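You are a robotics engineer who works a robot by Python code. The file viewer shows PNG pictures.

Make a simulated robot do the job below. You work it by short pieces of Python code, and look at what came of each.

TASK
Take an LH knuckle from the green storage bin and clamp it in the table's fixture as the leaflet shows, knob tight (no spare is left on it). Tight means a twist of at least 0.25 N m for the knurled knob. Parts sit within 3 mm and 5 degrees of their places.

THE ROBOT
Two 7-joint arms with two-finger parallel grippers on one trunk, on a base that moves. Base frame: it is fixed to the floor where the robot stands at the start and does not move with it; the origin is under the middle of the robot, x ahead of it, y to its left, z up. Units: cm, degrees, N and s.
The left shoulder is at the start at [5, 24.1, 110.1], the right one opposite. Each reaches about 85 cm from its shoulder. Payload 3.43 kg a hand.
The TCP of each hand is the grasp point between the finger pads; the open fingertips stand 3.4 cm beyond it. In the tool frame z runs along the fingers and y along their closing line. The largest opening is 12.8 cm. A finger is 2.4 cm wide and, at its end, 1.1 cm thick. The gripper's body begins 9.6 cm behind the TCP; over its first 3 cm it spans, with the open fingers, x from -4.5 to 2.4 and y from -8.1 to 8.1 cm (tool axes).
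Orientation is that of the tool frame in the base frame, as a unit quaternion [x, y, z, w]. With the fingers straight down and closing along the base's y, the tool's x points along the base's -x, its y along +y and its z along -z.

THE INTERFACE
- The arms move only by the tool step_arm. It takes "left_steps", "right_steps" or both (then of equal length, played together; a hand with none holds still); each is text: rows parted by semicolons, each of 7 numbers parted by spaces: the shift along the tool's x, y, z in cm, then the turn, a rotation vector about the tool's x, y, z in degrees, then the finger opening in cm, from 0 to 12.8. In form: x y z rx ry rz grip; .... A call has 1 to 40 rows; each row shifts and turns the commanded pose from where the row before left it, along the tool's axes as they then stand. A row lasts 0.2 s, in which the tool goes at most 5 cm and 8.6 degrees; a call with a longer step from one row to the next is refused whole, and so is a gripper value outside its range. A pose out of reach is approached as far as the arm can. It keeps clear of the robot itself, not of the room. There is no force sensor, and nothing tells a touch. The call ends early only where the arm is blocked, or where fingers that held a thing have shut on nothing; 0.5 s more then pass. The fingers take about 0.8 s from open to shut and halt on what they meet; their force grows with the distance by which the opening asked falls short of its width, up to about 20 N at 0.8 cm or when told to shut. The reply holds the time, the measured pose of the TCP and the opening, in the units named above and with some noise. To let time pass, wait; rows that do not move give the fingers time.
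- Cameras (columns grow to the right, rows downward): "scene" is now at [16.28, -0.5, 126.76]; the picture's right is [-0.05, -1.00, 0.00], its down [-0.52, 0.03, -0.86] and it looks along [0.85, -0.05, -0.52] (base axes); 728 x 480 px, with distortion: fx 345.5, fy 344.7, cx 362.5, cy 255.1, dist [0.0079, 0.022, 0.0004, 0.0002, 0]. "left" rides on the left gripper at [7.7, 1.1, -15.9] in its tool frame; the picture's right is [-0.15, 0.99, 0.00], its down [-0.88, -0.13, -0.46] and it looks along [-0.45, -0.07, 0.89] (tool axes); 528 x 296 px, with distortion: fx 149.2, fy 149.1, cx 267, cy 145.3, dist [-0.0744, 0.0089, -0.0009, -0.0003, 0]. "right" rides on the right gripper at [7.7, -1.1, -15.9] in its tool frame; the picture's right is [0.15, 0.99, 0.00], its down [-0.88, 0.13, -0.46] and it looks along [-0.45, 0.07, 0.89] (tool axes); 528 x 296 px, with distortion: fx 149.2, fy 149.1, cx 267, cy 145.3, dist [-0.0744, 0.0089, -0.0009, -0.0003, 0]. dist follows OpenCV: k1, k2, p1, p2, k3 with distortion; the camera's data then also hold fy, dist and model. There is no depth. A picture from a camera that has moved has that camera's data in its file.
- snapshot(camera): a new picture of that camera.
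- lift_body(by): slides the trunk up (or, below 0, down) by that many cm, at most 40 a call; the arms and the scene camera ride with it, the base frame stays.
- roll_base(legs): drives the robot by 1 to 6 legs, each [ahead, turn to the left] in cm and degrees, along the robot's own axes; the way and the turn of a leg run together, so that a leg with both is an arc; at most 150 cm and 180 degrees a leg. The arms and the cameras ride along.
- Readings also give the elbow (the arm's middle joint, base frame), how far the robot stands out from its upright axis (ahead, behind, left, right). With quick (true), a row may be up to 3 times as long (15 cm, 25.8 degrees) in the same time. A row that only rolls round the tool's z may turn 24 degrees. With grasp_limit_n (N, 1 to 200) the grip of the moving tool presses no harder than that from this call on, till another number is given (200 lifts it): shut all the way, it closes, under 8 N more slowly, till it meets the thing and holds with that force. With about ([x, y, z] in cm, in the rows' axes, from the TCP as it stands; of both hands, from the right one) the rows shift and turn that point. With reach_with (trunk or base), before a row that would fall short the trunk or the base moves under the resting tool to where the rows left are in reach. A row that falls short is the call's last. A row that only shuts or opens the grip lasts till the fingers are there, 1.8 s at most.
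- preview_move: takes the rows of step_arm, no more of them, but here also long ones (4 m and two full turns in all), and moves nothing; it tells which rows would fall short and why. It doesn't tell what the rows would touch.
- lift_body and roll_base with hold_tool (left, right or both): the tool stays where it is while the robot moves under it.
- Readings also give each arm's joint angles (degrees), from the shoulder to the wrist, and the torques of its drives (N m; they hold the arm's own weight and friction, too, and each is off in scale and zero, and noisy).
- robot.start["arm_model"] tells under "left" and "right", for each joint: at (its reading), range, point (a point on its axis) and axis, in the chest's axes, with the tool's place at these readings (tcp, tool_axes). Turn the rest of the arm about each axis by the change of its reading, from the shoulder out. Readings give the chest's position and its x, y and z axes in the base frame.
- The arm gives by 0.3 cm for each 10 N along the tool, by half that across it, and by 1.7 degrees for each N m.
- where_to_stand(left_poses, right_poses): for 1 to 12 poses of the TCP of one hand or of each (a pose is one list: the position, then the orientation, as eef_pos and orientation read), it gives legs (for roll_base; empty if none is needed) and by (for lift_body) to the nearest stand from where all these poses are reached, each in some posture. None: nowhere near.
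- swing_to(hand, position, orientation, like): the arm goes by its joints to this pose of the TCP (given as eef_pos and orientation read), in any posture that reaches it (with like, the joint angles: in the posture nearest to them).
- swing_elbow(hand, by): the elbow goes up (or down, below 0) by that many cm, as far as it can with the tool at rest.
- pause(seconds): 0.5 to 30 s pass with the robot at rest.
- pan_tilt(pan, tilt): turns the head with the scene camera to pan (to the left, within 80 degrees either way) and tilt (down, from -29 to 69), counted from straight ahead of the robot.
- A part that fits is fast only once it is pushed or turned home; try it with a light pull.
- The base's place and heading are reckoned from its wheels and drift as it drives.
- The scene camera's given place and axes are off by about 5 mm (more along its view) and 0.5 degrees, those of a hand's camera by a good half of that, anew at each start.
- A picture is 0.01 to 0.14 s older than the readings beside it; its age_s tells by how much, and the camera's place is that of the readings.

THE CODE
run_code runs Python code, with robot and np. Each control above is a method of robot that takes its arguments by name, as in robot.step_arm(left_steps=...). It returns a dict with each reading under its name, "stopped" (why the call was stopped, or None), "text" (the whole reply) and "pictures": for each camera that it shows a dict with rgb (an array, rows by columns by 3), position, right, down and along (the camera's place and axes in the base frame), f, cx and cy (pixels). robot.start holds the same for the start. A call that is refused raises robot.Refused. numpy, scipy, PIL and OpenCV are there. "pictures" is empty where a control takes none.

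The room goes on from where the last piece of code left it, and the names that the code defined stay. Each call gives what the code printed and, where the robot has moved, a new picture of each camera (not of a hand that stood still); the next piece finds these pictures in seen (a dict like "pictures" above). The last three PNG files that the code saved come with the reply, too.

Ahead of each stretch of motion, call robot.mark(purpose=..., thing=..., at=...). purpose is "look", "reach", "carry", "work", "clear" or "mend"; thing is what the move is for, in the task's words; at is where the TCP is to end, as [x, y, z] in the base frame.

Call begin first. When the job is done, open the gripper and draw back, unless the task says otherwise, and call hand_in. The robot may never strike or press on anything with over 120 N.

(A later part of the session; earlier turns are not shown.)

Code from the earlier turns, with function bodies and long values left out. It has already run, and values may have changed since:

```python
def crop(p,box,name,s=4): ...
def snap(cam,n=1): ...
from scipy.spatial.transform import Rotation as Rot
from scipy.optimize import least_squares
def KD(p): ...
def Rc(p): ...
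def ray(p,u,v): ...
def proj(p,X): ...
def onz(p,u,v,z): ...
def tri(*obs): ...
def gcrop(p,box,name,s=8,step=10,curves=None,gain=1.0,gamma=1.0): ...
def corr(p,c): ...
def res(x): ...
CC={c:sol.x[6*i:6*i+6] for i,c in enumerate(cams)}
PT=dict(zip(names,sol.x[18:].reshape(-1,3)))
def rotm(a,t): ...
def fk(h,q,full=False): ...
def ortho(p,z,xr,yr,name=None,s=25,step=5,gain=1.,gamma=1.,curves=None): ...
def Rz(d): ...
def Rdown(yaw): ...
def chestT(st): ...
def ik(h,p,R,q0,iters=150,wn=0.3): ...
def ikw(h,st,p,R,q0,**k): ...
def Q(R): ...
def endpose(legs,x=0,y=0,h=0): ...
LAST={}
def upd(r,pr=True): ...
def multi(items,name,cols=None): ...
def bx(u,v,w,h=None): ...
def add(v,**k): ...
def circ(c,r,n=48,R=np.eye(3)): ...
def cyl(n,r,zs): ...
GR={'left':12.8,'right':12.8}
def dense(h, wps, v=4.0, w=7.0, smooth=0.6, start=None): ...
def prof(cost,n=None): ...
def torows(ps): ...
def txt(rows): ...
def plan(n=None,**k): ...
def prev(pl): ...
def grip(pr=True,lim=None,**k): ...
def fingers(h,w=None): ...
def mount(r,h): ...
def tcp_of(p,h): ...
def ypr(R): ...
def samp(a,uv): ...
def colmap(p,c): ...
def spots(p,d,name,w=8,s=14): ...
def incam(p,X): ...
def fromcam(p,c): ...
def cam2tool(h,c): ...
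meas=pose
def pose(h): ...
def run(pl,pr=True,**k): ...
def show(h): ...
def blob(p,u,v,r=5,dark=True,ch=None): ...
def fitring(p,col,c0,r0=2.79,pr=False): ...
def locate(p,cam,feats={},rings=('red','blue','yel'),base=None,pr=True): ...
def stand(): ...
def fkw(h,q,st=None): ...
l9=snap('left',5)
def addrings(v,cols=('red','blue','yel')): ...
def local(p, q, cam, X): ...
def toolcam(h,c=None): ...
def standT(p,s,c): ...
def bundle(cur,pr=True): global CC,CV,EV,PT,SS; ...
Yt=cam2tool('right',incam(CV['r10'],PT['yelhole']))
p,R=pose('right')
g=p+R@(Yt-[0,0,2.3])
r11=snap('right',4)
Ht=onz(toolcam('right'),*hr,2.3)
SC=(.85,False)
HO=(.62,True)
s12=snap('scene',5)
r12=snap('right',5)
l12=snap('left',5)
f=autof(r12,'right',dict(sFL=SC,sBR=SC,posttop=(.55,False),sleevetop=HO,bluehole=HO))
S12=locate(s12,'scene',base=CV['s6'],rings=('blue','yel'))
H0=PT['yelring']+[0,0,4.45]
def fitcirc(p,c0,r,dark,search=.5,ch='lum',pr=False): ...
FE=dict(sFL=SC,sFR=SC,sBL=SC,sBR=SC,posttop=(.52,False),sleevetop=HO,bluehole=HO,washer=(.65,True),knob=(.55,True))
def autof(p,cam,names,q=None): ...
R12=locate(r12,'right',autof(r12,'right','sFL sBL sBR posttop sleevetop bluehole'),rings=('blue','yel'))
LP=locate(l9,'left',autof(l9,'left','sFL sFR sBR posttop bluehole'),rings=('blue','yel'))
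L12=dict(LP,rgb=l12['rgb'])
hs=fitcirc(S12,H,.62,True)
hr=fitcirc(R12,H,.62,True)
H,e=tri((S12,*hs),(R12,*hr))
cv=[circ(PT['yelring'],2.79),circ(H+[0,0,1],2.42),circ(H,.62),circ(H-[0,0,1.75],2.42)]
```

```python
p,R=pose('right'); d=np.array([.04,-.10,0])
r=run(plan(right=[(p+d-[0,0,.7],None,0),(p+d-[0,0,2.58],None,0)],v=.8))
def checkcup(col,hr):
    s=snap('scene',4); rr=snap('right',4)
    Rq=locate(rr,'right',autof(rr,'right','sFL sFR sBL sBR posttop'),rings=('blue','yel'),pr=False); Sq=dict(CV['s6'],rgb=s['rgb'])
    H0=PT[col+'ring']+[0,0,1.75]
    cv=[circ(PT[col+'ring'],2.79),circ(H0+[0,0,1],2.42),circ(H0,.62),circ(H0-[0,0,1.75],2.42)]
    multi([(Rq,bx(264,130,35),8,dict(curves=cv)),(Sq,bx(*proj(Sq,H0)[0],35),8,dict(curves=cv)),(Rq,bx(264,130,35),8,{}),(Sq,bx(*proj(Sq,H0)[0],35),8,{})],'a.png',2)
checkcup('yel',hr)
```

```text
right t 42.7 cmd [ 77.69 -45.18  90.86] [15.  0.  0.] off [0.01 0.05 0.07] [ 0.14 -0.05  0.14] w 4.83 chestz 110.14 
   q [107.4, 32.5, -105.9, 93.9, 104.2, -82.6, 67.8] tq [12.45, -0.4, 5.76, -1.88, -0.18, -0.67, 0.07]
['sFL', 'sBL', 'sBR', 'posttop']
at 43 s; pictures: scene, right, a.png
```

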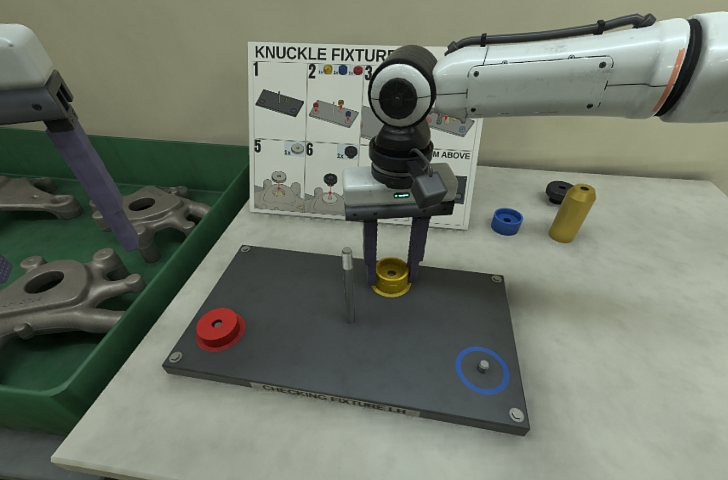

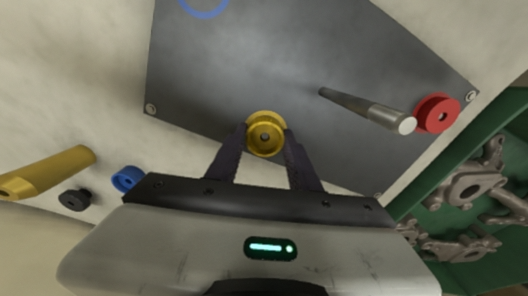

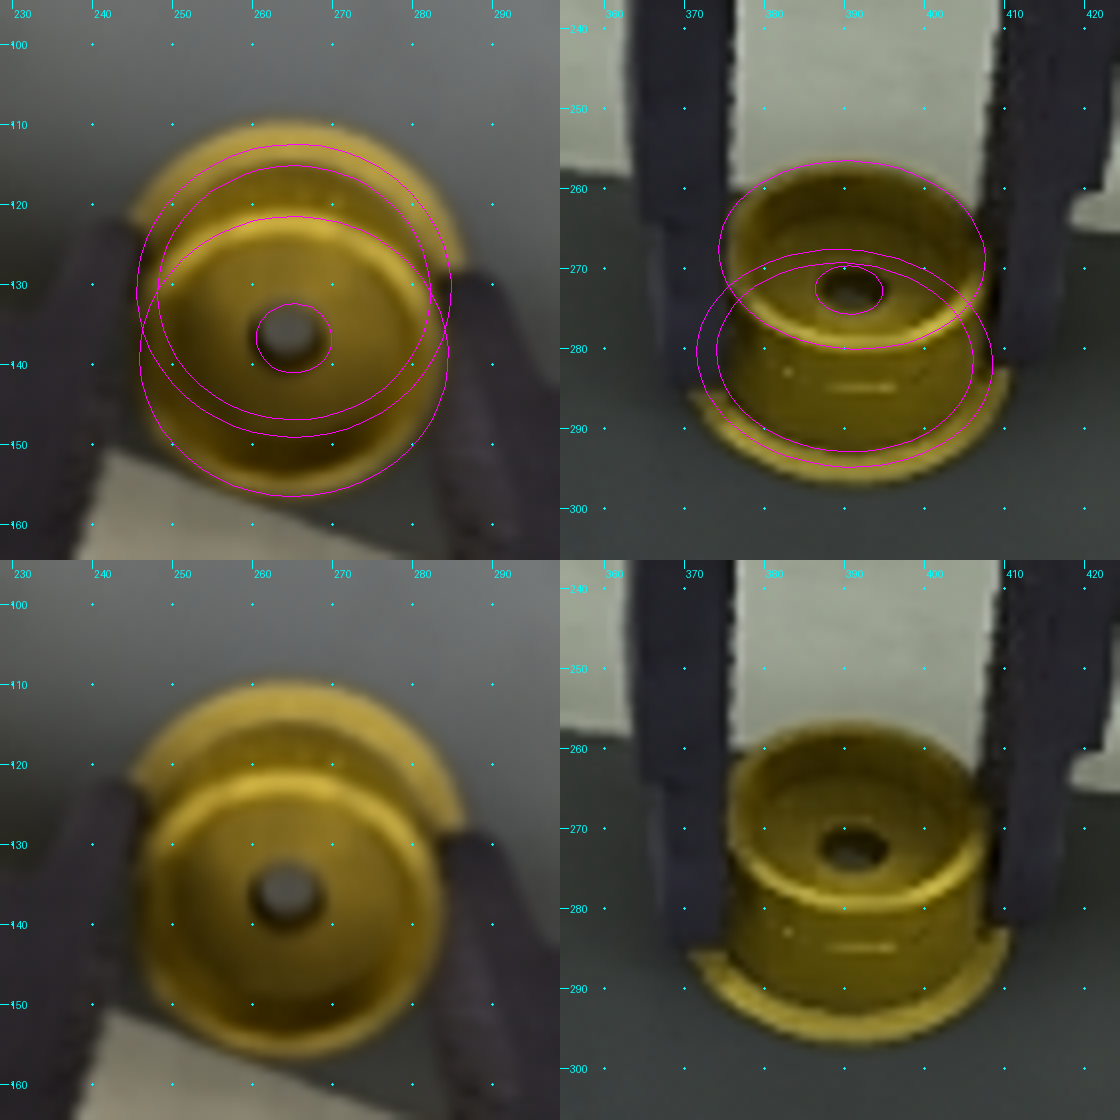

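```python
LF=[tri((CV['s0'],559.5,113),(CV['s1'],317.5,71),(CV['s6'],492.8,47.5)),tri((CV['s0'],400,118),(CV['s1'],151.5,88.5),(CV['s6'],247.7,41.2)),tri((CV['s0'],562,227.5),(CV['s6'],467.3,229),(CV['r9'],358,157),(CV['r10'],394,164)),tri((CV['s0'],405.5,235.5),(CV['s1'],206,219),(CV['s6'],249.3,211.5))]
for x in LF: print(x)
TR,TL,BR,BL=[x[0] for x in LF]
uu,vv=np.meshgrid(np.linspace(0,1,80),np.linspace(0,1,60)); uu=uu.ravel()[:,None]; vv=vv.ravel()[:,None]
LEAF=(BR*(1-uu)+BL*uu)*(1-vv)+(TR*(1-uu)+TL*uu)*vv
def boxpts(x,y,z,s=.7): return np.stack(np.meshgrid(*[np.linspace(a,b,int(abs(b-a)/s)+2) for a,b in (x,y,z)]),-1).reshape(-1,3)
def handpts(h,w):
    sg=1 if h=='left' else -1
    return np.concatenate([boxpts((-1.2,1.2),(s*w/2,s*(w/2+1.3)),(0,3.4)) for s in (1,-1)]+[boxpts((-1.2,1.2),(s*w/2,s*(w/2+2.1)),(-9.6,0)) for s in (1,-1)]+[boxpts((-4.5,2.6),(-8.8,8.8),(-17,-9.6)),boxpts((-5,5),(-5,5),(-30,-17),1.5),boxpts((4,11),(sg*1.1-2.5,sg*1.1+2.5),(-21,-14.5))])
from scipy.spatial import cKDTree
def cylpts(c,r,z0,z1): return np.concatenate([circ([c[0],c[1],z],r,16) for z in np.arange(z0,z1+.01,.5)])
OB={'leaf':cKDTree(LEAF),'sleeve':cKDTree(cylpts(PT['sleevetop'],2.05,84.6,94.6)),'post':cKDTree(cylpts(PT['posttop'],.6,86.6,99.6)),'knob':cKDTree(cylpts(PT['knob'],2.5,84.9,87.9))}
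def clear(h,p,R,w): X=p+handpts(h,w)@R.T; return {n:round(t.query(X)[0].min(),1) for n,t in OB.items()}
def clearpl(pl):
    for h,x in pl.items():
        p,R=pose(h); out=[]
        for row in x: p=p+R@row[:3]; R=R@Rot.from_rotvec(row[3:6],degrees=True).as_matrix(); out.append(clear(h,p,R,max(row[6],4.5)))
        print(h,{n:(float(min(o[n] for o in out)),int(np.argmin([o[n] for o in out]))) for n in OB})
B=PT['bluehole']
for yw in (20,30,40,50,60): print(yw,clear('right',B+[0,0,2.3],Rdown(yw),7))
p,R=pose('right'); GR['right']=7
pl=plan(right=[(p+[0,0,5],None,7),([84,-55,97],Rdown(25),7),([93,-64,96],Rdown(45),7),(B+[0,0,7],Rdown(50),7)]); clearpl(pl); prev(pl); GR['right']=0
```

```text
(array([109.228, -56.847, 111.119]), [[-0.0, 0.3], [-0.1, -0.2], [0.0, 0.1]])
(array([108.308, -15.012, 111.084]), [[0.1, 0.0], [-0.1, 0.3], [-0.0, -0.3]])
(array([ 94.677, -57.351,  85.084]), [[0.3, 0.2], [-0.4, 0.0], [-0.6, -0.1], [0.8, 0.4]])
(array([ 93.144, -15.404,  85.184]), [[0.0, -0.1], [0.2, 0.4], [-0.1, -0.3]])
20 {'leaf': np.float64(1.4), 'sleeve': np.float64(2.2), 'post': np.float64(26.6), 'knob': np.float64(7.6)}
30 {'leaf': np.float64(2.0), 'sleeve': np.float64(2.9), 'post': np.float64(26.3), 'knob': np.float64(7.4)}
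40 {'leaf': np.float64(2.5), 'sleeve': np.float64(3.7), 'post': np.float64(26.4), 'knob': np.float64(7.5)}
50 {'leaf': np.float64(3.0), 'sleeve': np.float64(4.7), 'post': np.float64(26.7), 'knob': np.float64(7.5)}
60 {'leaf': np.float64(3.7), 'sleeve': np.float64(5.5), 'post': np.float64(26.1), 'knob': np.float64(7.5)}
right {'leaf': (4.2, 10), 'sleeve': (3.6, 8), 'post': (3.8, 0), 'knob': (8.5, 10)}
rows [11] every row is in reach
at 43 s; pictures: scene
```

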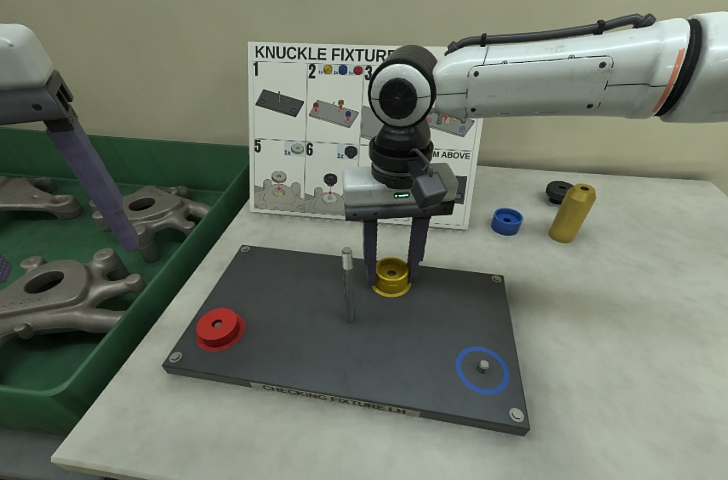

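```python
robot.mark(purpose="clear",thing="yellow cup rest",at=(p+[0,0,5]).tolist())
r=grip(right=7,pr=False)
robot.mark(purpose="reach",thing="blue cup rest",at=(B+[0,0,2.3]).tolist())
r=run(pl)
r13=snap('right',5); R13=locate(r13,'right',autof(r13,'right','sFR sBR sleevetop bluehole knob washer posttop'),rings=('blue',))
Bt=cam2tool('right',incam(R13,B)); print(Bt)
gcrop(R13,(140,40,400,200),'b.png',5,curves=[B,circ(B+[0,0,1],2.42)]+fingers('right'))
```

```text
right t 46.3 cmd [ 97.02 -64.3   93.42] [50.  0.  0.] off [ 0.03 -0.16 -0.16] [-0.05  0.13  0.05] w 7.06 chestz 110.15 
   q [104.3, 43.3, -104.9, 55.6, 101.3, -91.8, -14.6] tq [13.84, -2.34, 5.66, -1.52, 0.0, -0.07, 0.03]
['sBR', 'sleevetop', 'bluehole', 'knob']
blue [ 65.495 -57.547  86.689] r 2.79 72 0.008
right corr [-0.094  0.022  0.014 -0.075 -0.066 -0.055] res [[0.4, 0.1], [-0.4, 0.0], [0.3, -0.1], [0.1, -0.0], [-0.0, -0.0]]
[-0.038  0.266  6.812]
at 46 s; pictures: scene, right, b.png
```

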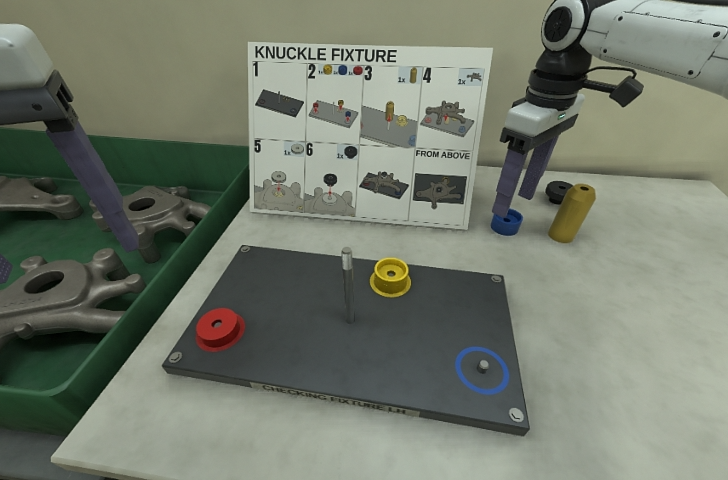

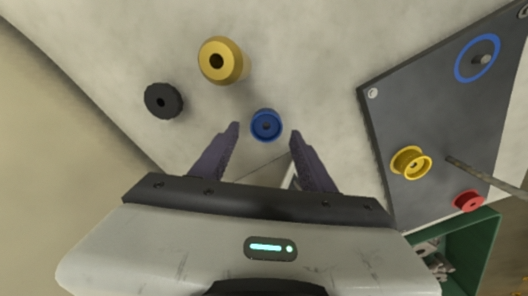

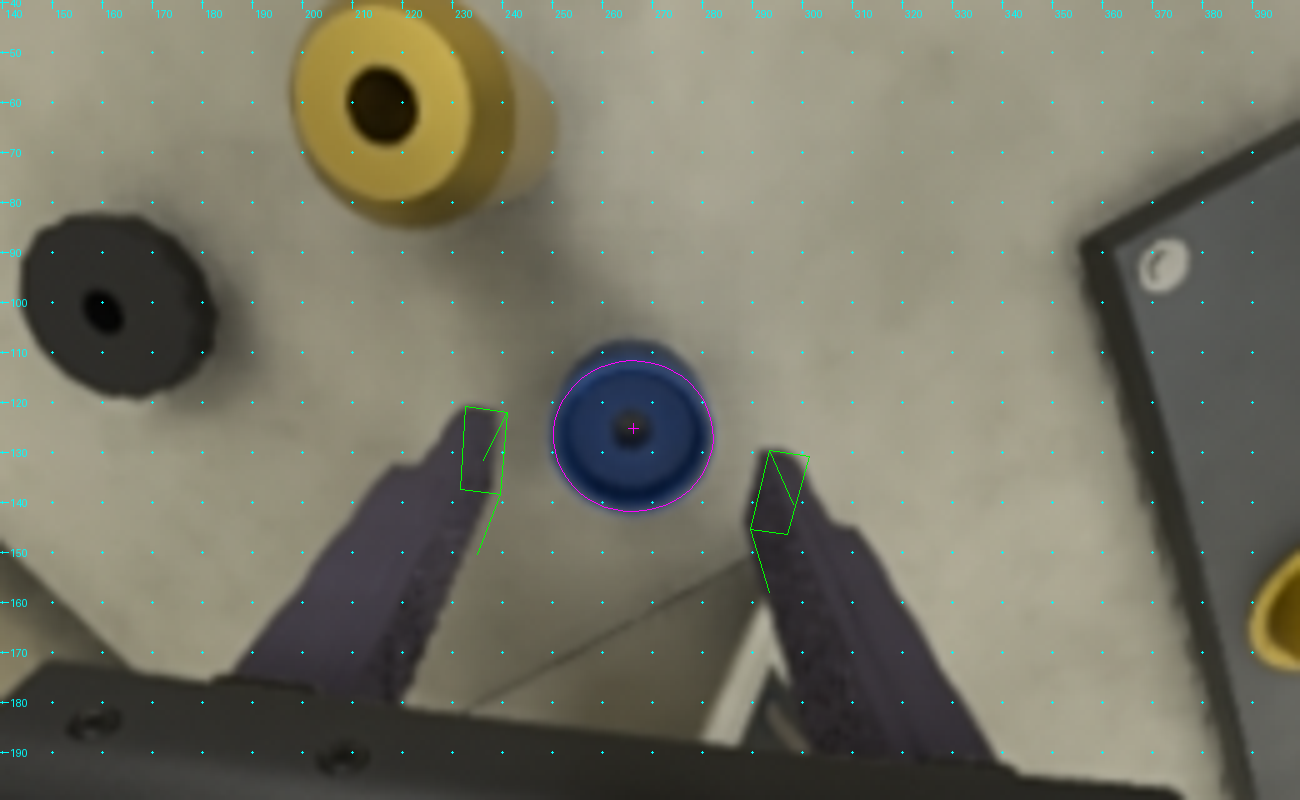

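```python
p,R=pose('right'); g=p+R@(Bt-[0.05,0,2.3])
r=run(plan(right=[(g,None,7)],v=2)); r=grip(right=0)
def heldpt(h,z,rad=.62,dark=True,p=None):
    q=dict(toolcam(h),rgb=(p or snap(h,4))['rgb']); uv=fitcirc(q,[0,0,z],rad,dark); return onz(q,*uv,z),uv
Ht,hr=heldpt('right',2.3); print(Ht,hr)
def ok(pl): return 'every row is in reach' in prev(pl)['text']
if 4.5<LAST['right_width']<5.1:
    R1=Rdown(5); hov=PT['bluering']+[0,0,1.75+2.7]-R1@Ht
    robot.mark(purpose="carry",thing="blue cup rest",at=(hov-[0,0,2.7]).tolist())
    pl=plan(right=[(g+[0,0,3],None,0),([88,-63,96],Rdown(42),0),([hov[0]+1.5,hov[1],97],R1,0),(hov,None,0)]); clearpl(pl)
    if ok(pl):
        r=run(pl)
        s14=snap('scene',5); r14=snap('right',5); l14=snap('left',5)
        R14=locate(r14,'right',autof(r14,'right','sFL sFR sBR posttop'),rings=('blue',)); S14=locate(s14,'scene',base=CV['s6'],rings=('blue',)); L14=dict(LP,rgb=l14['rgb'])
        H0=PT['bluering']+[0,0,4.45]
        hs=fitcirc(S14,H0,.62,True); hr=fitcirc(R14,H0,.62,True); H,e=tri((S14,*hs),(R14,*hr)); print(hs,hr,H-H0,e)
        print(fromcam(R14,incam(toolcam('right'),onz(toolcam('right'),*hr,2.3)))-H0)
        cv=[circ(PT['bluering'],2.79),circ(H+[0,0,1],2.42),circ(H,.62),circ(H-[0,0,1.75],2.42)]
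        multi([(R14,bx(264,130,35),8,dict(curves=cv)),(S14,bx(*proj(S14,H0-[0,0,2])[0],40),7,dict(curves=cv)),(L14,bx(*proj(L14,H0-[0,0,2])[0],25),8,dict(curves=cv))],'a.png')
```

```text
right t 47.6 cmd [ 96.87 -64.06  88.91] [50.  0.  0.] off [0.07 0.04 0.01] [-0.07  0.05  0.02] w 7.06 chestz 110.15 
   q [99.7, 44.2, -104.6, 57.9, 100.0, -87.2, -13.1] tq [13.84, -1.34, 5.76, -1.26, -0.1, 0.05, 0.08]
right t 48.8 cmd [ 96.87 -64.06  88.91] [50.  0.  0.] off [0.07 0.05 0.  ] [-0.12 -0.05  0.02] w 4.92 chestz 110.15 
   q [99.7, 44.2, -104.6, 57.9, 99.9, -87.2, -13.1] tq [13.93, -1.7, 5.65, -1.45, -0.1, -0.02, 0.01]
[0.153 0.039 2.3  ] (np.float64(264.59957864730904), np.float64(135.21587036923853))
right {'leaf': (3.6, 0), 'sleeve': (4.5, 1), 'post': (8.1, 11), 'knob': (9.4, 0)}
rows [12] every row is in reach
right t 51.7 cmd [ 65.66 -57.58  93.44] [5. 0. 0.] off [-0.13  0.01  0.04] [ 0.15 -0.06  0.12] w 4.92 chestz 110.11 
   q [118.3, 56.8, -105.3, 132.6, 106.9, -86.2, 92.4] tq [8.13, -2.44, 5.92, -2.43, 0.06, -0.07, -0.04]
['sFL', 'sFR', 'posttop']
blue [ 65.512 -57.555  86.689] r 2.79 18 0.003
right corr [-0.043  0.028  0.176 -0.005  0.162  0.038] res [[0.1, 0.2], [-0.2, 0.0], [-0.1, -0.2], [0.0, 0.0]]
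blue [ 65.501 -57.551  86.689] r 2.795 35 0.007
scene corr [ 0.003 -0.005  0.     0.007  0.004 -0.006] res [[0.0, -0.0]]
(np.float64(489.84195114095303), np.float64(348.8133739137803)) (np.float64(264.44915438973743), np.float64(135.48437938004352)) [ 0.021  0.013 -0.134] [[0.2, 0.2], [0.1, 0.2]]
[-0.001 -0.002 -0.143]
at 52 s; pictures: scene, right, a.png
```

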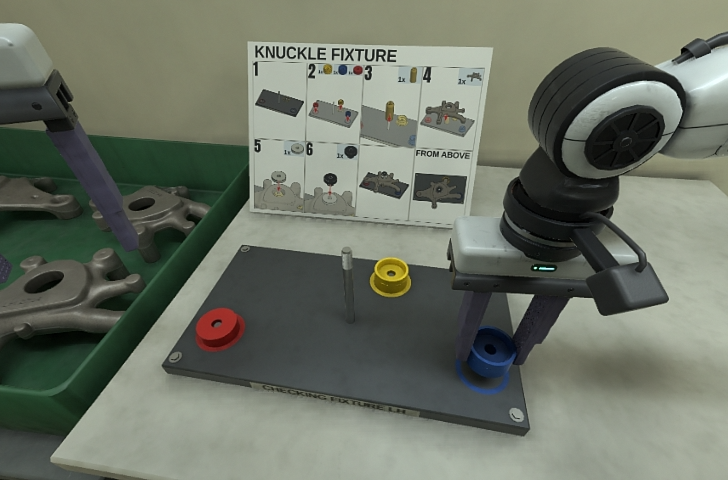

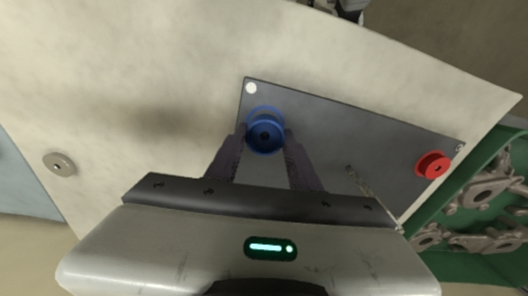

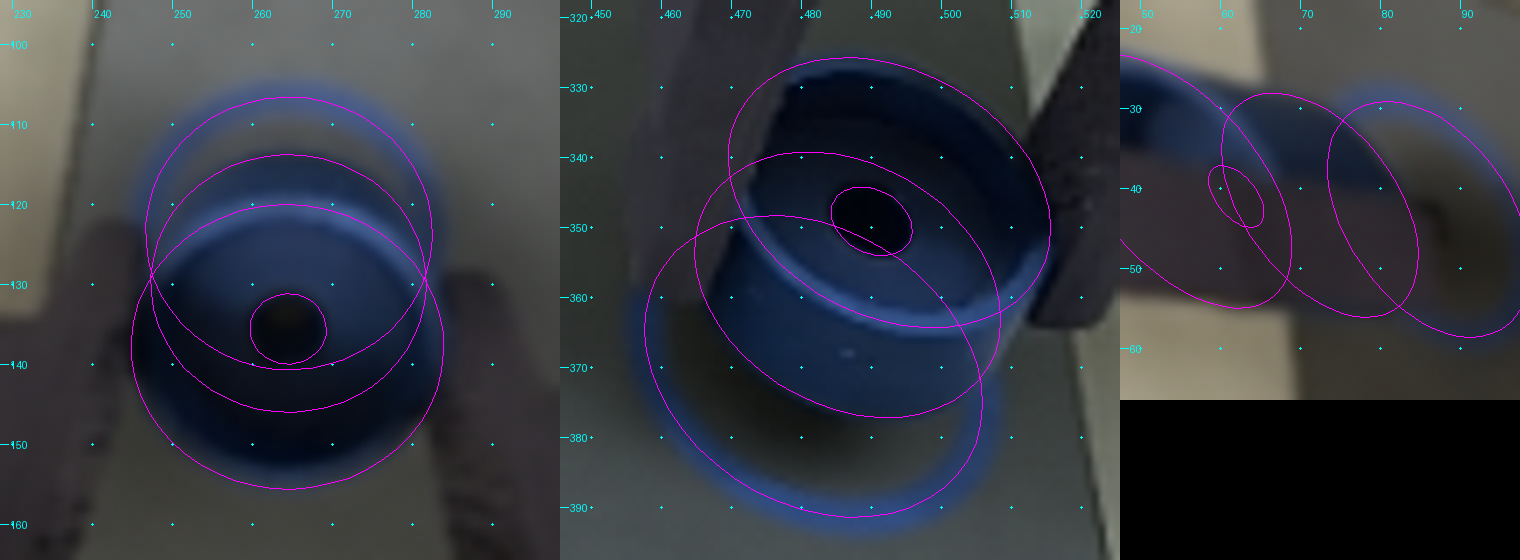

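```python
p,R=pose('right')
r=run(plan(right=[(p-[0,0,2.62],None,0)],v=.8))
checkcup('blue',hr)
```

```text
right t 53.1 cmd [ 65.66 -57.58  90.82] [5. 0. 0.] off [-0.01  0.09  0.1 ] [0.02 0.09 0.16] w 4.92 chestz 110.12 
   q [114.8, 57.0, -107.3, 133.5, 102.3, -83.7, 93.0] tq [7.69, -2.32, 4.96, -2.75, -0.61, -0.21, 0.02]
['sFL', 'sFR', 'posttop']
at 53 s; pictures: scene, right, a.png
```

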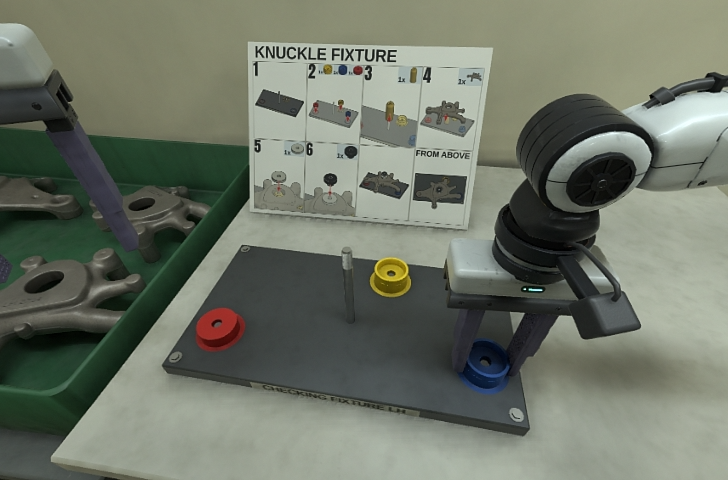

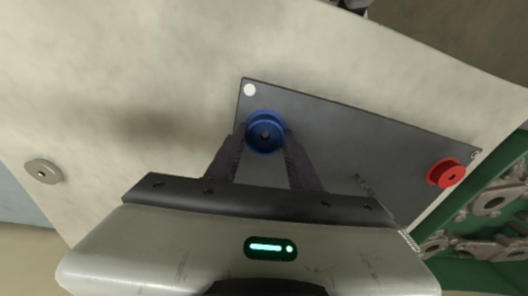

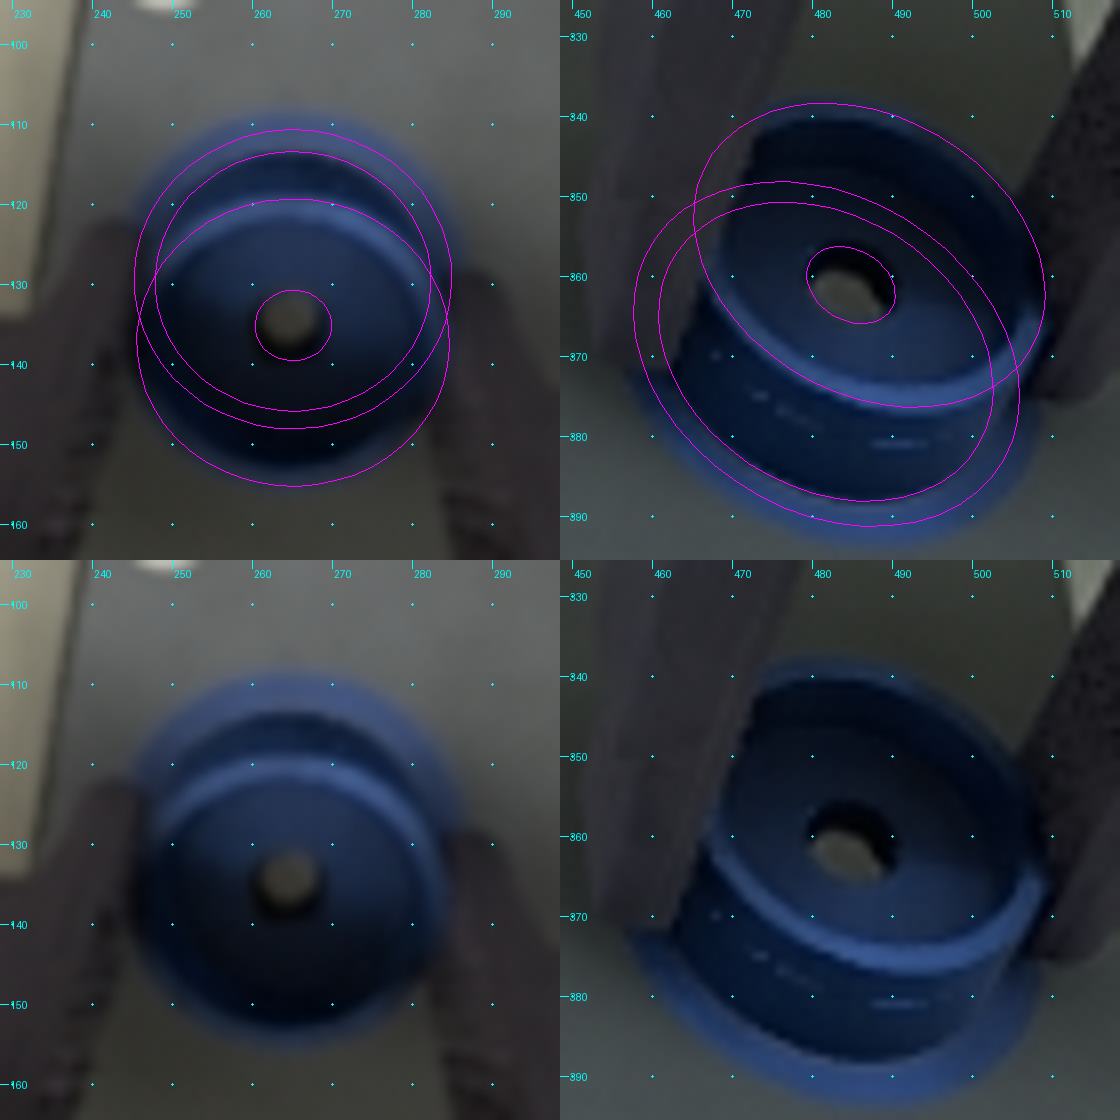

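```python
p,R=pose('right')
robot.mark(purpose="clear",thing="blue cup rest",at=(p+[0,0,5]).tolist())
r=grip(right=7,pr=False)
Sv=PT['sleevetop']; g=np.array([Sv[0],Sv[1],92.0])
robot.mark(purpose="reach",thing="brass sleeve",at=g.tolist())
pl=plan(right=[(p+[0,0,5],None,7),([g[0]-8,g[1]-.3,99],Rdown(15),7),(g+[0,0,5],None,7),(g,None,6.5,2.5)]); clearpl(pl)
if ok(pl):
    r=run(pl)
    r15=snap('right',4); St,uv=heldpt('right',-2.56,p=r15); print(St,uv)
    q=dict(toolcam('right'),rgb=r15['rgb'])
    gcrop(q,(200,90,340,200),'b.png',7,curves=[circ(St,.62),circ(St+[0,0,1.5],2.05),circ(St+[0,0,9.9],2.05)])
```

```text
right {'leaf': (8.7, 14), 'sleeve': (1.2, 14), 'post': (7.6, 0), 'knob': (7.1, 14)}
rows [15] every row is in reach
right t 57.8 cmd [ 96.2  -73.93  92.  ] [15.  0.  0.] off [ 0.01 -0.17  0.01] [0.09 0.01 0.11] w 6.43 chestz 110.02 
   q [106.9, 56.2, -108.4, 61.8, 100.3, -90.7, 13.4] tq [12.61, -2.92, 5.84, -1.49, -0.07, -0.05, 0.03]
[ 0.07   0.218 -2.56 ] (np.float64(265.705307546431), np.float64(155.1065337441084))
at 58 s; pictures: scene, right, b.png
```

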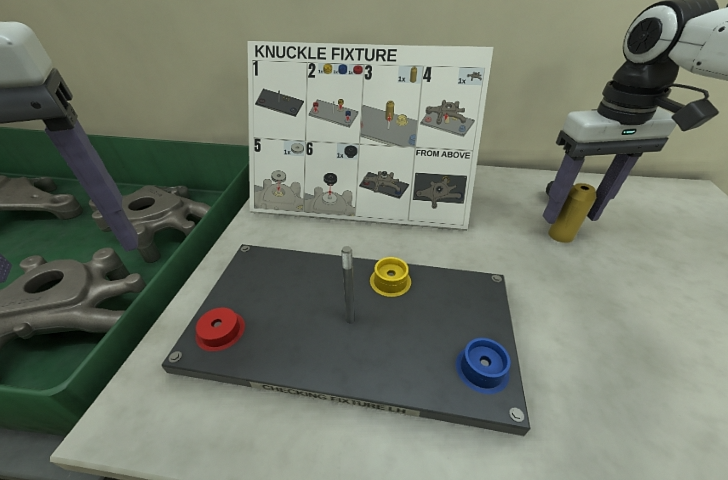

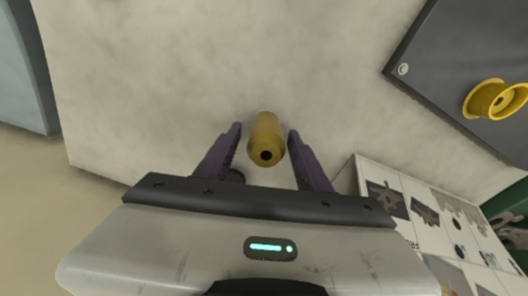

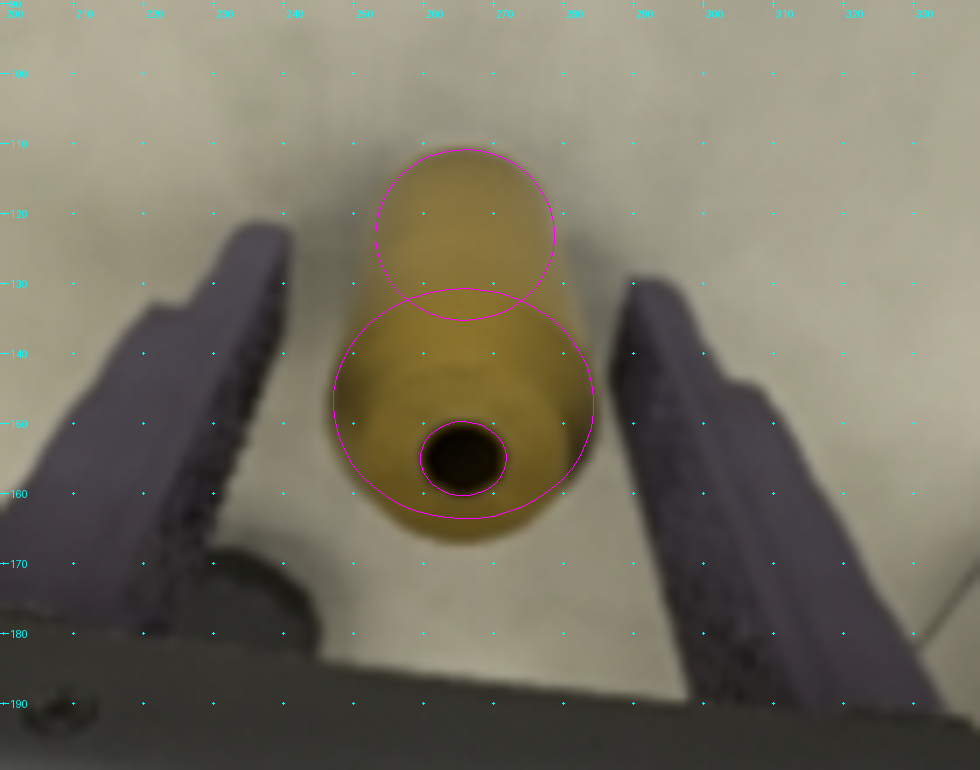

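```python
r=run({'right':[np.array([0,.15,0,0,0,0,6.0]),np.array([0,0,0,0,0,0,0.])]})
St,uv=heldpt('right',-2.56); print(St,uv)
if 3.8<LAST['right_width']<4.5:
    p,R=pose('right'); PTp=PT['posttop']; hov=PTp+[0,0,1.1+9.9]-R@St
    robot.mark(purpose="carry",thing="brass sleeve",at=[hov[0],hov[1],94.05])
    pl=plan(right=[(p+[0,0,5],None,0),([hov[0]+7,hov[1]-9,110.5],None,0),(hov+[0,0,2.3],None,0),(hov,None,0,2)]); clearpl(pl)
    if ok(pl):
        r=run(pl)
        s16=snap('scene',5); r16=snap('right',5); l16=snap('left',5)
        R16=locate(r16,'right',autof(r16,'right','sFL sFR'),rings=()); S16=locate(s16,'scene',autof(s16,'scene','sFL sFR sBL sBR'),rings=()); L16=locate(l16,'left',autof(l16,'left','sFL sFR posttop'),rings=())
        H0=PTp+[0,0,11]
        cv=[circ(PTp,.55),circ(H0,.62),circ(H0-[0,0,9.9],2.1),circ(H0-[0,0,1.5],2.1)]
        multi([(R16,bx(264,135,40),6,dict(curves=cv)),(S16,bx(*proj(S16,H0-[0,0,7])[0],40,80),6,dict(curves=cv)),(L16,bx(*proj(L16,H0-[0,0,9])[0],45),6,dict(curves=cv))],'a.png')
```

```text
right t 58.9 cmd [ 96.16 -73.78  92.  ] [15.  0.  0.] off [ 0.1  -0.09  0.11] [0.01 0.   0.14] w 4.23 chestz 110.02 
   q [106.9, 56.1, -108.3, 62.0, 100.1, -90.7, 13.7] tq [12.55, -2.89, 5.94, -1.03, 0.13, 0.14, -0.05]
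[ 0.085  0.048 -2.56 ] (np.float64(264.06821902246895), np.float64(154.76295182484856))
right {'leaf': (9.0, 0), 'sleeve': (0.1, 0), 'post': (5.3, 15), 'knob': (7.4, 0)}
rows [16] every row is in reach
right t 62.6 cmd [ 69.95 -40.56 108.05] [15.  0.  0.] off [-0.07  0.14 -0.02] [-0.02  0.03  0.18] w 4.22 chestz 110.12 
   q [124.5, 21.2, -96.9, 87.1, 121.8, -97.5, 75.3] tq [15.3, 1.67, 8.33, -5.31, 0.0, -0.09, -0.04]
['sFL', 'sFR']
right corr [-0.066  0.102 -0.154  0.053 -0.072  0.048] res [[0.1, 0.1], [-0.2, -0.1]]
['sFL', 'sFR', 'sBL', 'sBR']
scene corr [ 0.037 -0.049  0.018  0.043 -0.027 -0.04 ] res [[-0.0, 0.0], [0.0, -0.1], [0.0, -0.1], [-0.1, 0.1]]
['sFL', 'sFR', 'posttop']
left corr [-0.023  0.154 -0.412 -0.136  0.241  0.13 ] res [[0.2, -0.6], [0.5, -0.2], [-3.1, 1.4]]
at 63 s; pictures: scene, right, a.png
```

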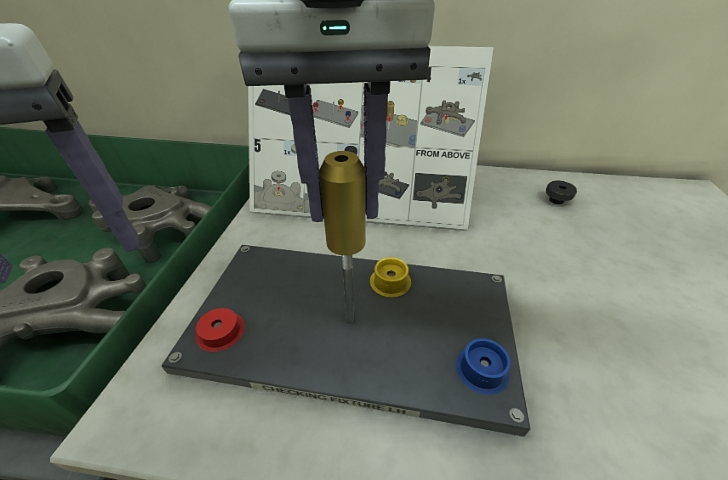

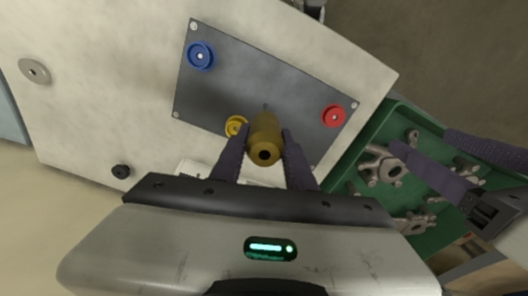

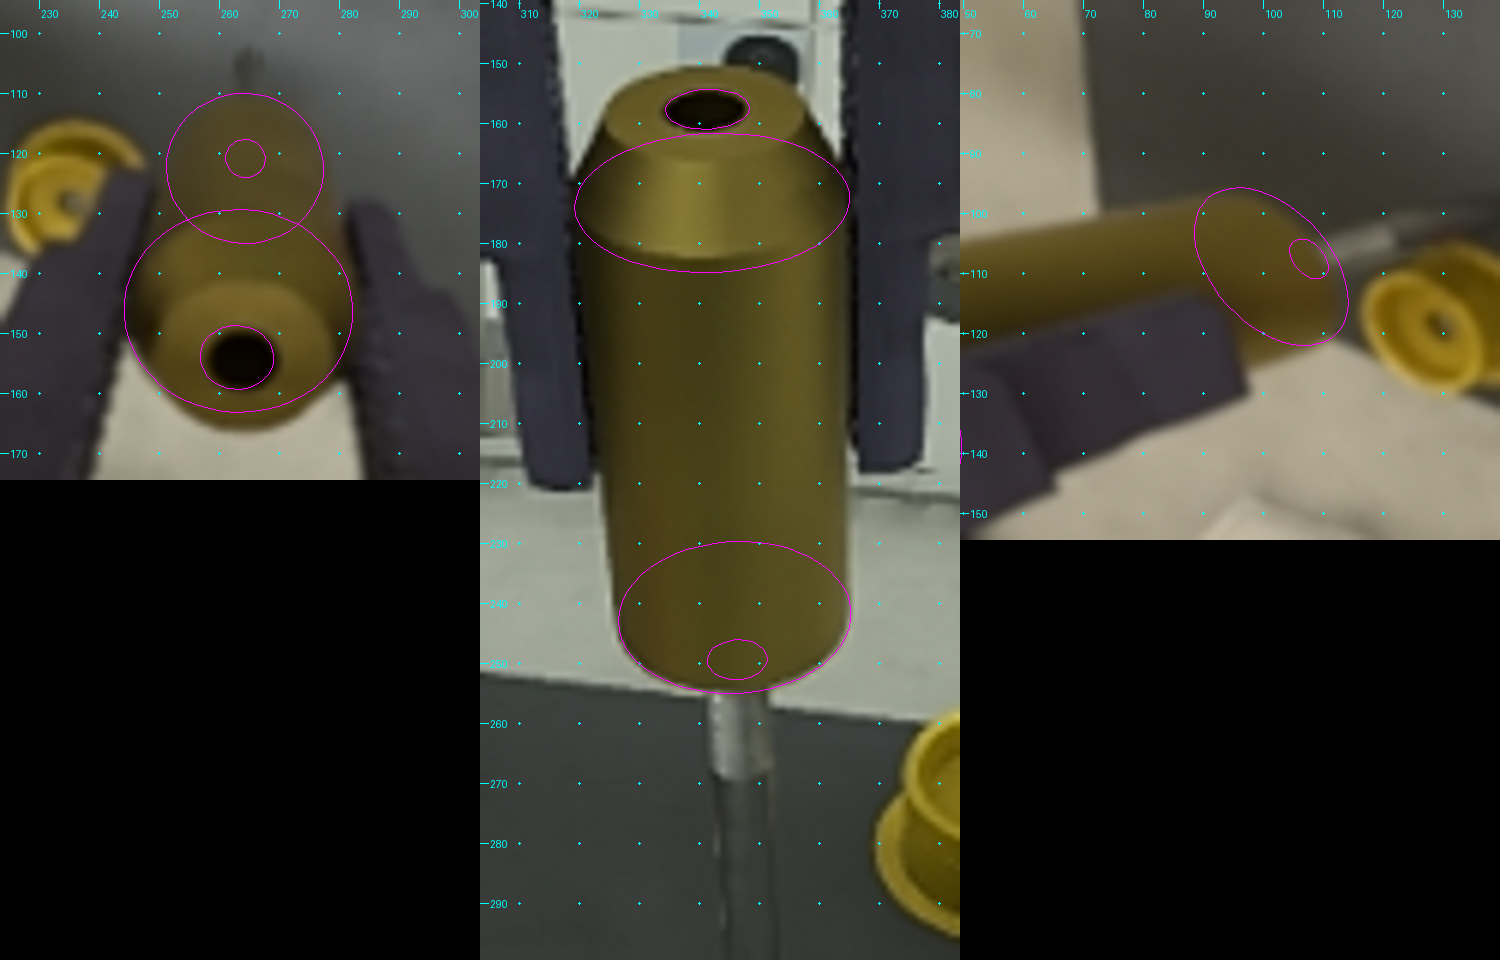

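```python
for c in ('red','blue','yel'): FE[c+'pin']=(.42,False)
PT['redtop']=PT['redring']+[0,0,1.75]
f=autof(r16,'right','sFL sFR sBR bluepin redpin washer knob'); R16=locate(r16,'right',f,rings=())
L16=locate(l16,'left',autof(l16,'left','sFL sFR',q=dict(LP,rgb=l16['rgb'])),rings=(),base=LP)
hs=fitcirc(S16,H0,.62,True); hr=fitcirc(R16,H0,.62,True); H,e=tri((S16,*hs),(R16,*hr)); print(hs,hr,H-H0,e)
print(fromcam(R16,incam(toolcam('right'),St))-H0, fromcam(R16,incam(toolcam('right'),St+[0,0,9.9]))-H0)
def sil(p,c,r,z0,z1):
    d=(np.array(c)-p['position'])[:2]; L=np.linalg.norm(d); d/=L; n=np.array([-d[1],d[0]]); out=[]
    for s in (1,-1):
        xy=np.array(c[:2])+r*(s*n*np.sqrt(1-(r/L)**2)-d*r/L); out.append(np.array([[*xy,z] for z in np.linspace(z0,z1,10)]))
    return out
def cvs(p): return [circ(PTp,.55),circ(H,.62),circ(H-[0,0,9.9],2.12),circ(H-[0,0,1.4],2.12)]+sil(p,H,2.12,H[2]-9.9,H[2]-1.4)+[(c,'lime') for c in sil(p,PTp,.55,86.7,99.6)]
multi([(L16,(20,80,170,145),10,dict(curves=cvs(L16))),(S16,(300,215,400,285),10,dict(curves=cvs(S16)))],'a.png',1)
```

```text
['sFL', 'sFR', 'sBR', 'bluepin', 'redpin', 'washer', 'knob']
right corr [-0.019  0.163 -0.072  0.2   -0.11   0.024] res [[0.2, 0.2], [-0.3, -0.1], [-0.1, 0.1], [0.2, 0.1], [-0.2, -0.1], [-0.1, -0.2], [0.4, 0.1]]
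['sFL', 'sFR']
left corr [-0.005  0.086 -0.    -0.074 -0.038 -0.013] res [[0.0, 0.1], [-0.0, -0.0]]
(np.float64(340.97538633848507), np.float64(157.98994398289076)) (np.float64(264.04772117366804), np.float64(154.65126506745628)) [ 0.051  0.117 -0.06 ] [[-0.7, -0.1], [-0.6, -0.1]]
[ 0.033  0.176 -0.021] [-0.003  0.142 -9.92 ]
at 63 s; pictures: a.png
```

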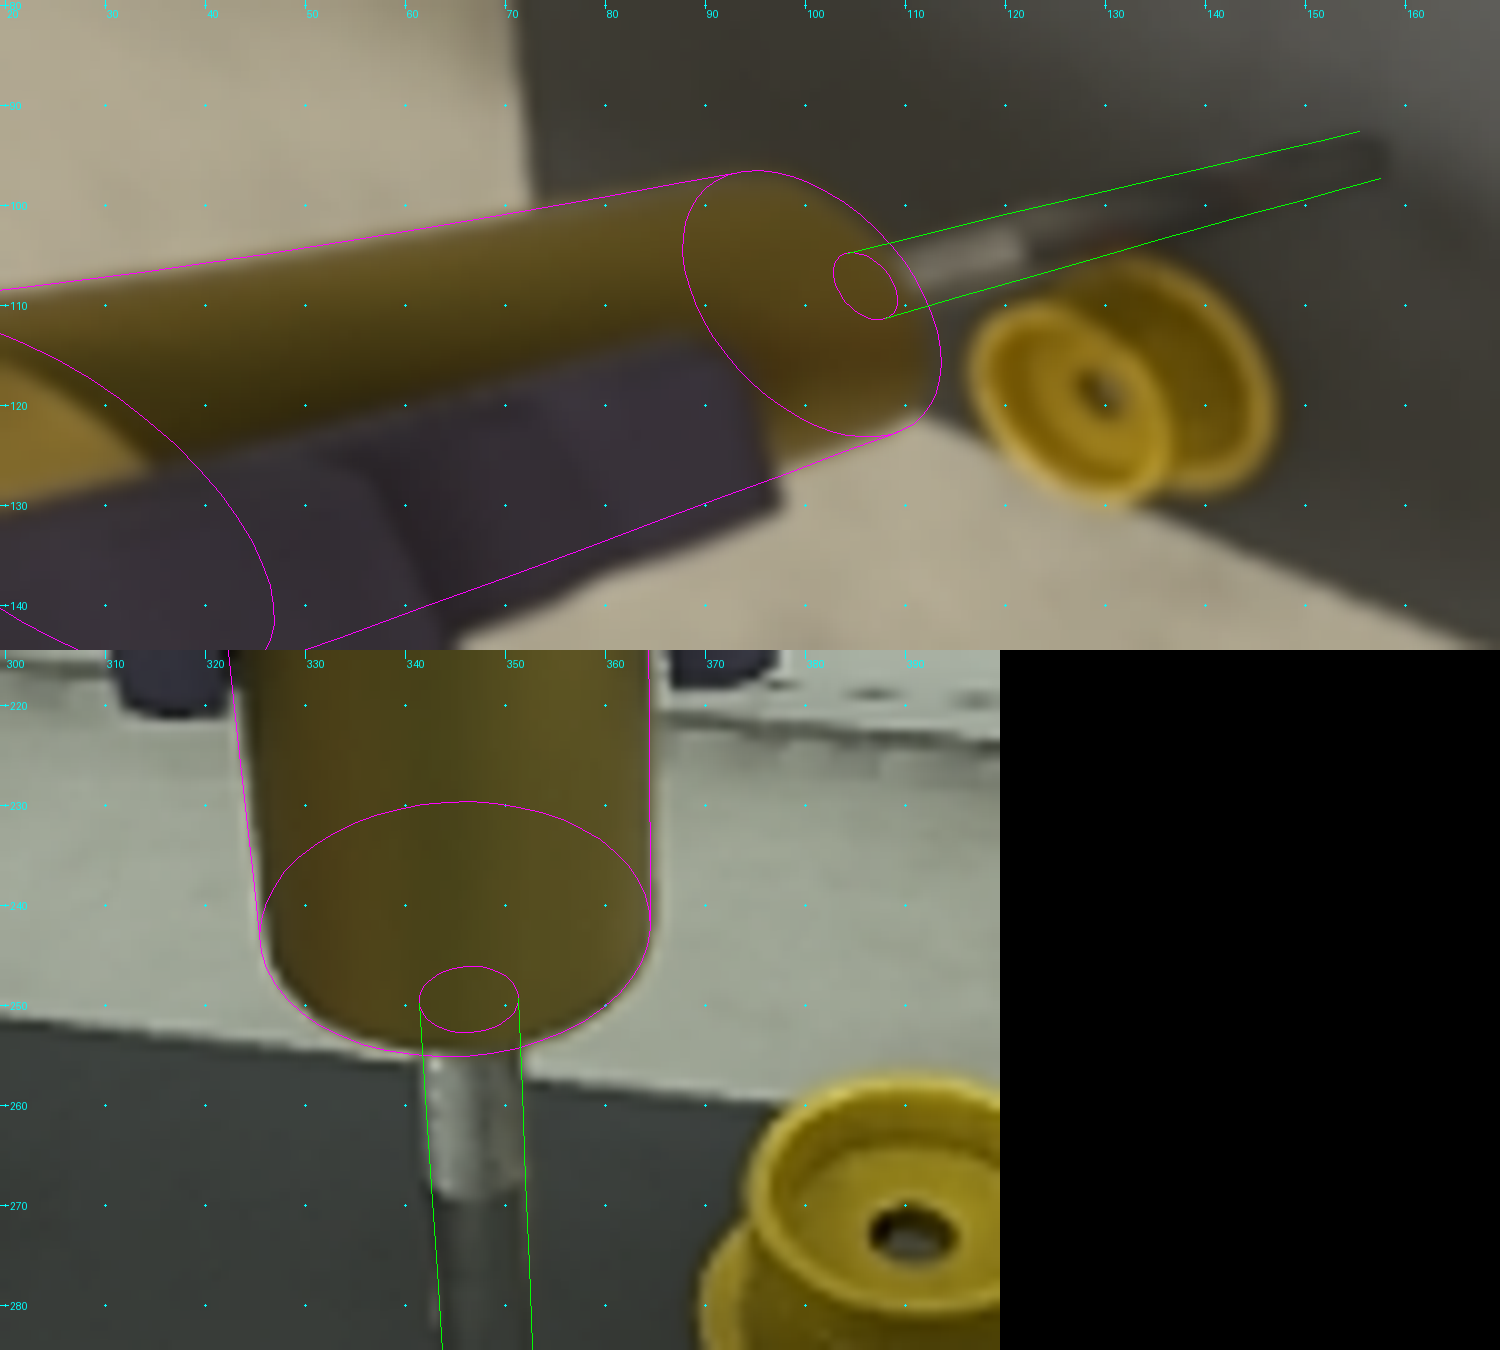

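```python
p,R=pose('right'); d=np.array([-.03,-.06,0]); p=p+d
r=run(plan(right=[(p-[0,0,.6],None,0),(p-[0,0,2.5],None,0)],v=.9))
St2,uv=heldpt('right',-2.56); print(St2,uv)
if np.linalg.norm(St2-St)<.12 and not r['stopped'] and abs(meas('right')[0][2]-pose('right')[0][2])<.3:
    r=run(plan(right=[(p-[0,0,12.5],None,0),(p-[0,0,14.0],None,0,1)],v=2))
    St2,uv=heldpt('right',-2.56); print(St2,uv)
s=snap('scene',3); Sq=dict(S16,rgb=s['rgb']); Hs=PT['postbase']+[0,0,9.9]
gcrop(Sq,(290,230,410,345),'a.png',7,curves=[circ(Hs,.62),circ(Hs-[0,0,9.9],2.12),circ(Hs-[0,0,1.4],2.12)])
```

```text
right t 63.9 cmd [ 69.92 -40.62 105.55] [15.  0.  0.] off [-0.02  0.02 -0.04] [0.17 0.23 0.23] w 4.22 chestz 110.12 
   q [122.2, 22.5, -97.7, 90.4, 119.9, -94.7, 76.5] tq [14.93, 1.14, 8.14, -4.79, -0.41, -0.39, 0.03]
[ 0.104  0.045 -2.56 ] (np.float64(264.06378436602233), np.float64(154.5978550732433))
right t 66.0 cmd [ 69.92 -40.62  94.05] [15.  0.  0.] off [0.03 0.06 0.05] [-0.02 -0.07  0.12] w 4.22 chestz 110.13 
   q [113.2, 23.9, -104.6, 99.8, 110.1, -82.1, 81.0] tq [15.24, 1.06, 7.76, -3.94, -0.38, -0.6, 0.01]
[-0.521 -0.465 -2.56 ] (np.float64(258.2711144073913), np.float64(159.13435518152005))
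at 66 s; pictures: scene, right, a.png
```

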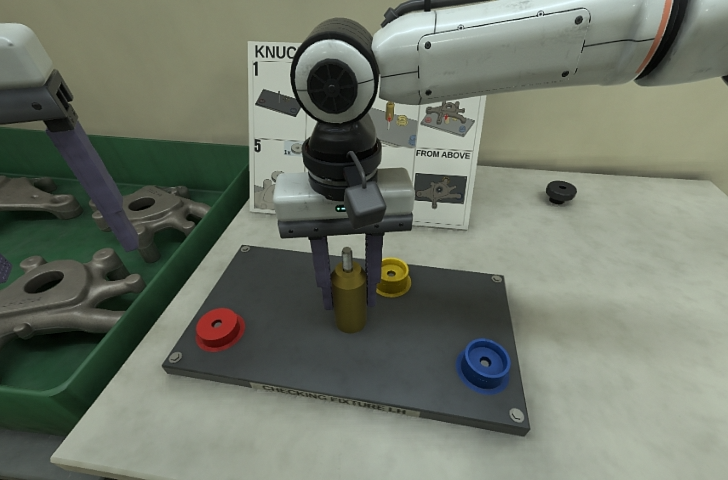

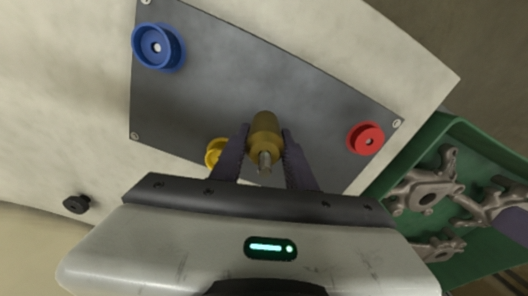

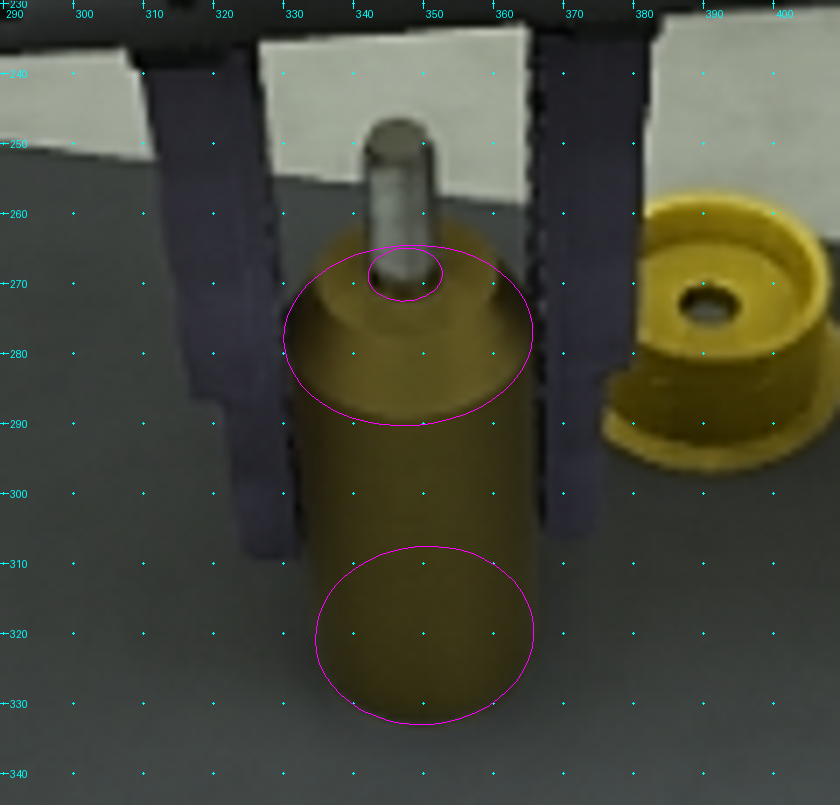

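```python
print('shelf corner',tri((CV['s0'],414,433),(CV['l1'],228,113),(CV['s1'],272,407)))
print('bin FR',tri((CV['s0'],408,342),(CV['l1'],224.5,138.5),(CV['r1'],289,144.5)))
print('feet',onz(CV['l1'],240,95,0),onz(CV['l1'],253,93,0),onz(CV['r1'],268,98,0),onz(CV['r1'],281,100,0))
multi([(CV['l6'],(295,90,500,225),5,dict(gain=1.4)),(R16,(345,90,480,250),4,dict(gain=1.4))],'a.png')
multi([(CV['l7'],(315,100,528,270),6,dict(gain=1.4))],'b.png')
multi([(LP,(265,85,470,215),5,dict(gain=1.4)),(S16,(0,170,170,380),3,dict(gain=1.4))],'c.png')
```

```text
shelf corner (array([ 49.867, -10.734,  69.719]), [[0.4, 0.5], [0.1, -0.0], [-0.2, -0.5]])
bin FR (array([55.181, -9.718, 85.755]), [[0.7, 1.3], [-0.2, -0.3], [0.2, 0.9]])
feet [ 51.658 -17.405   0.   ] [51.728 -5.782  0.   ] [ 51.888 -18.147   0.   ] [51.807 -6.142  0.   ]
at 66 s; pictures: a.png, b.png, c.png
```

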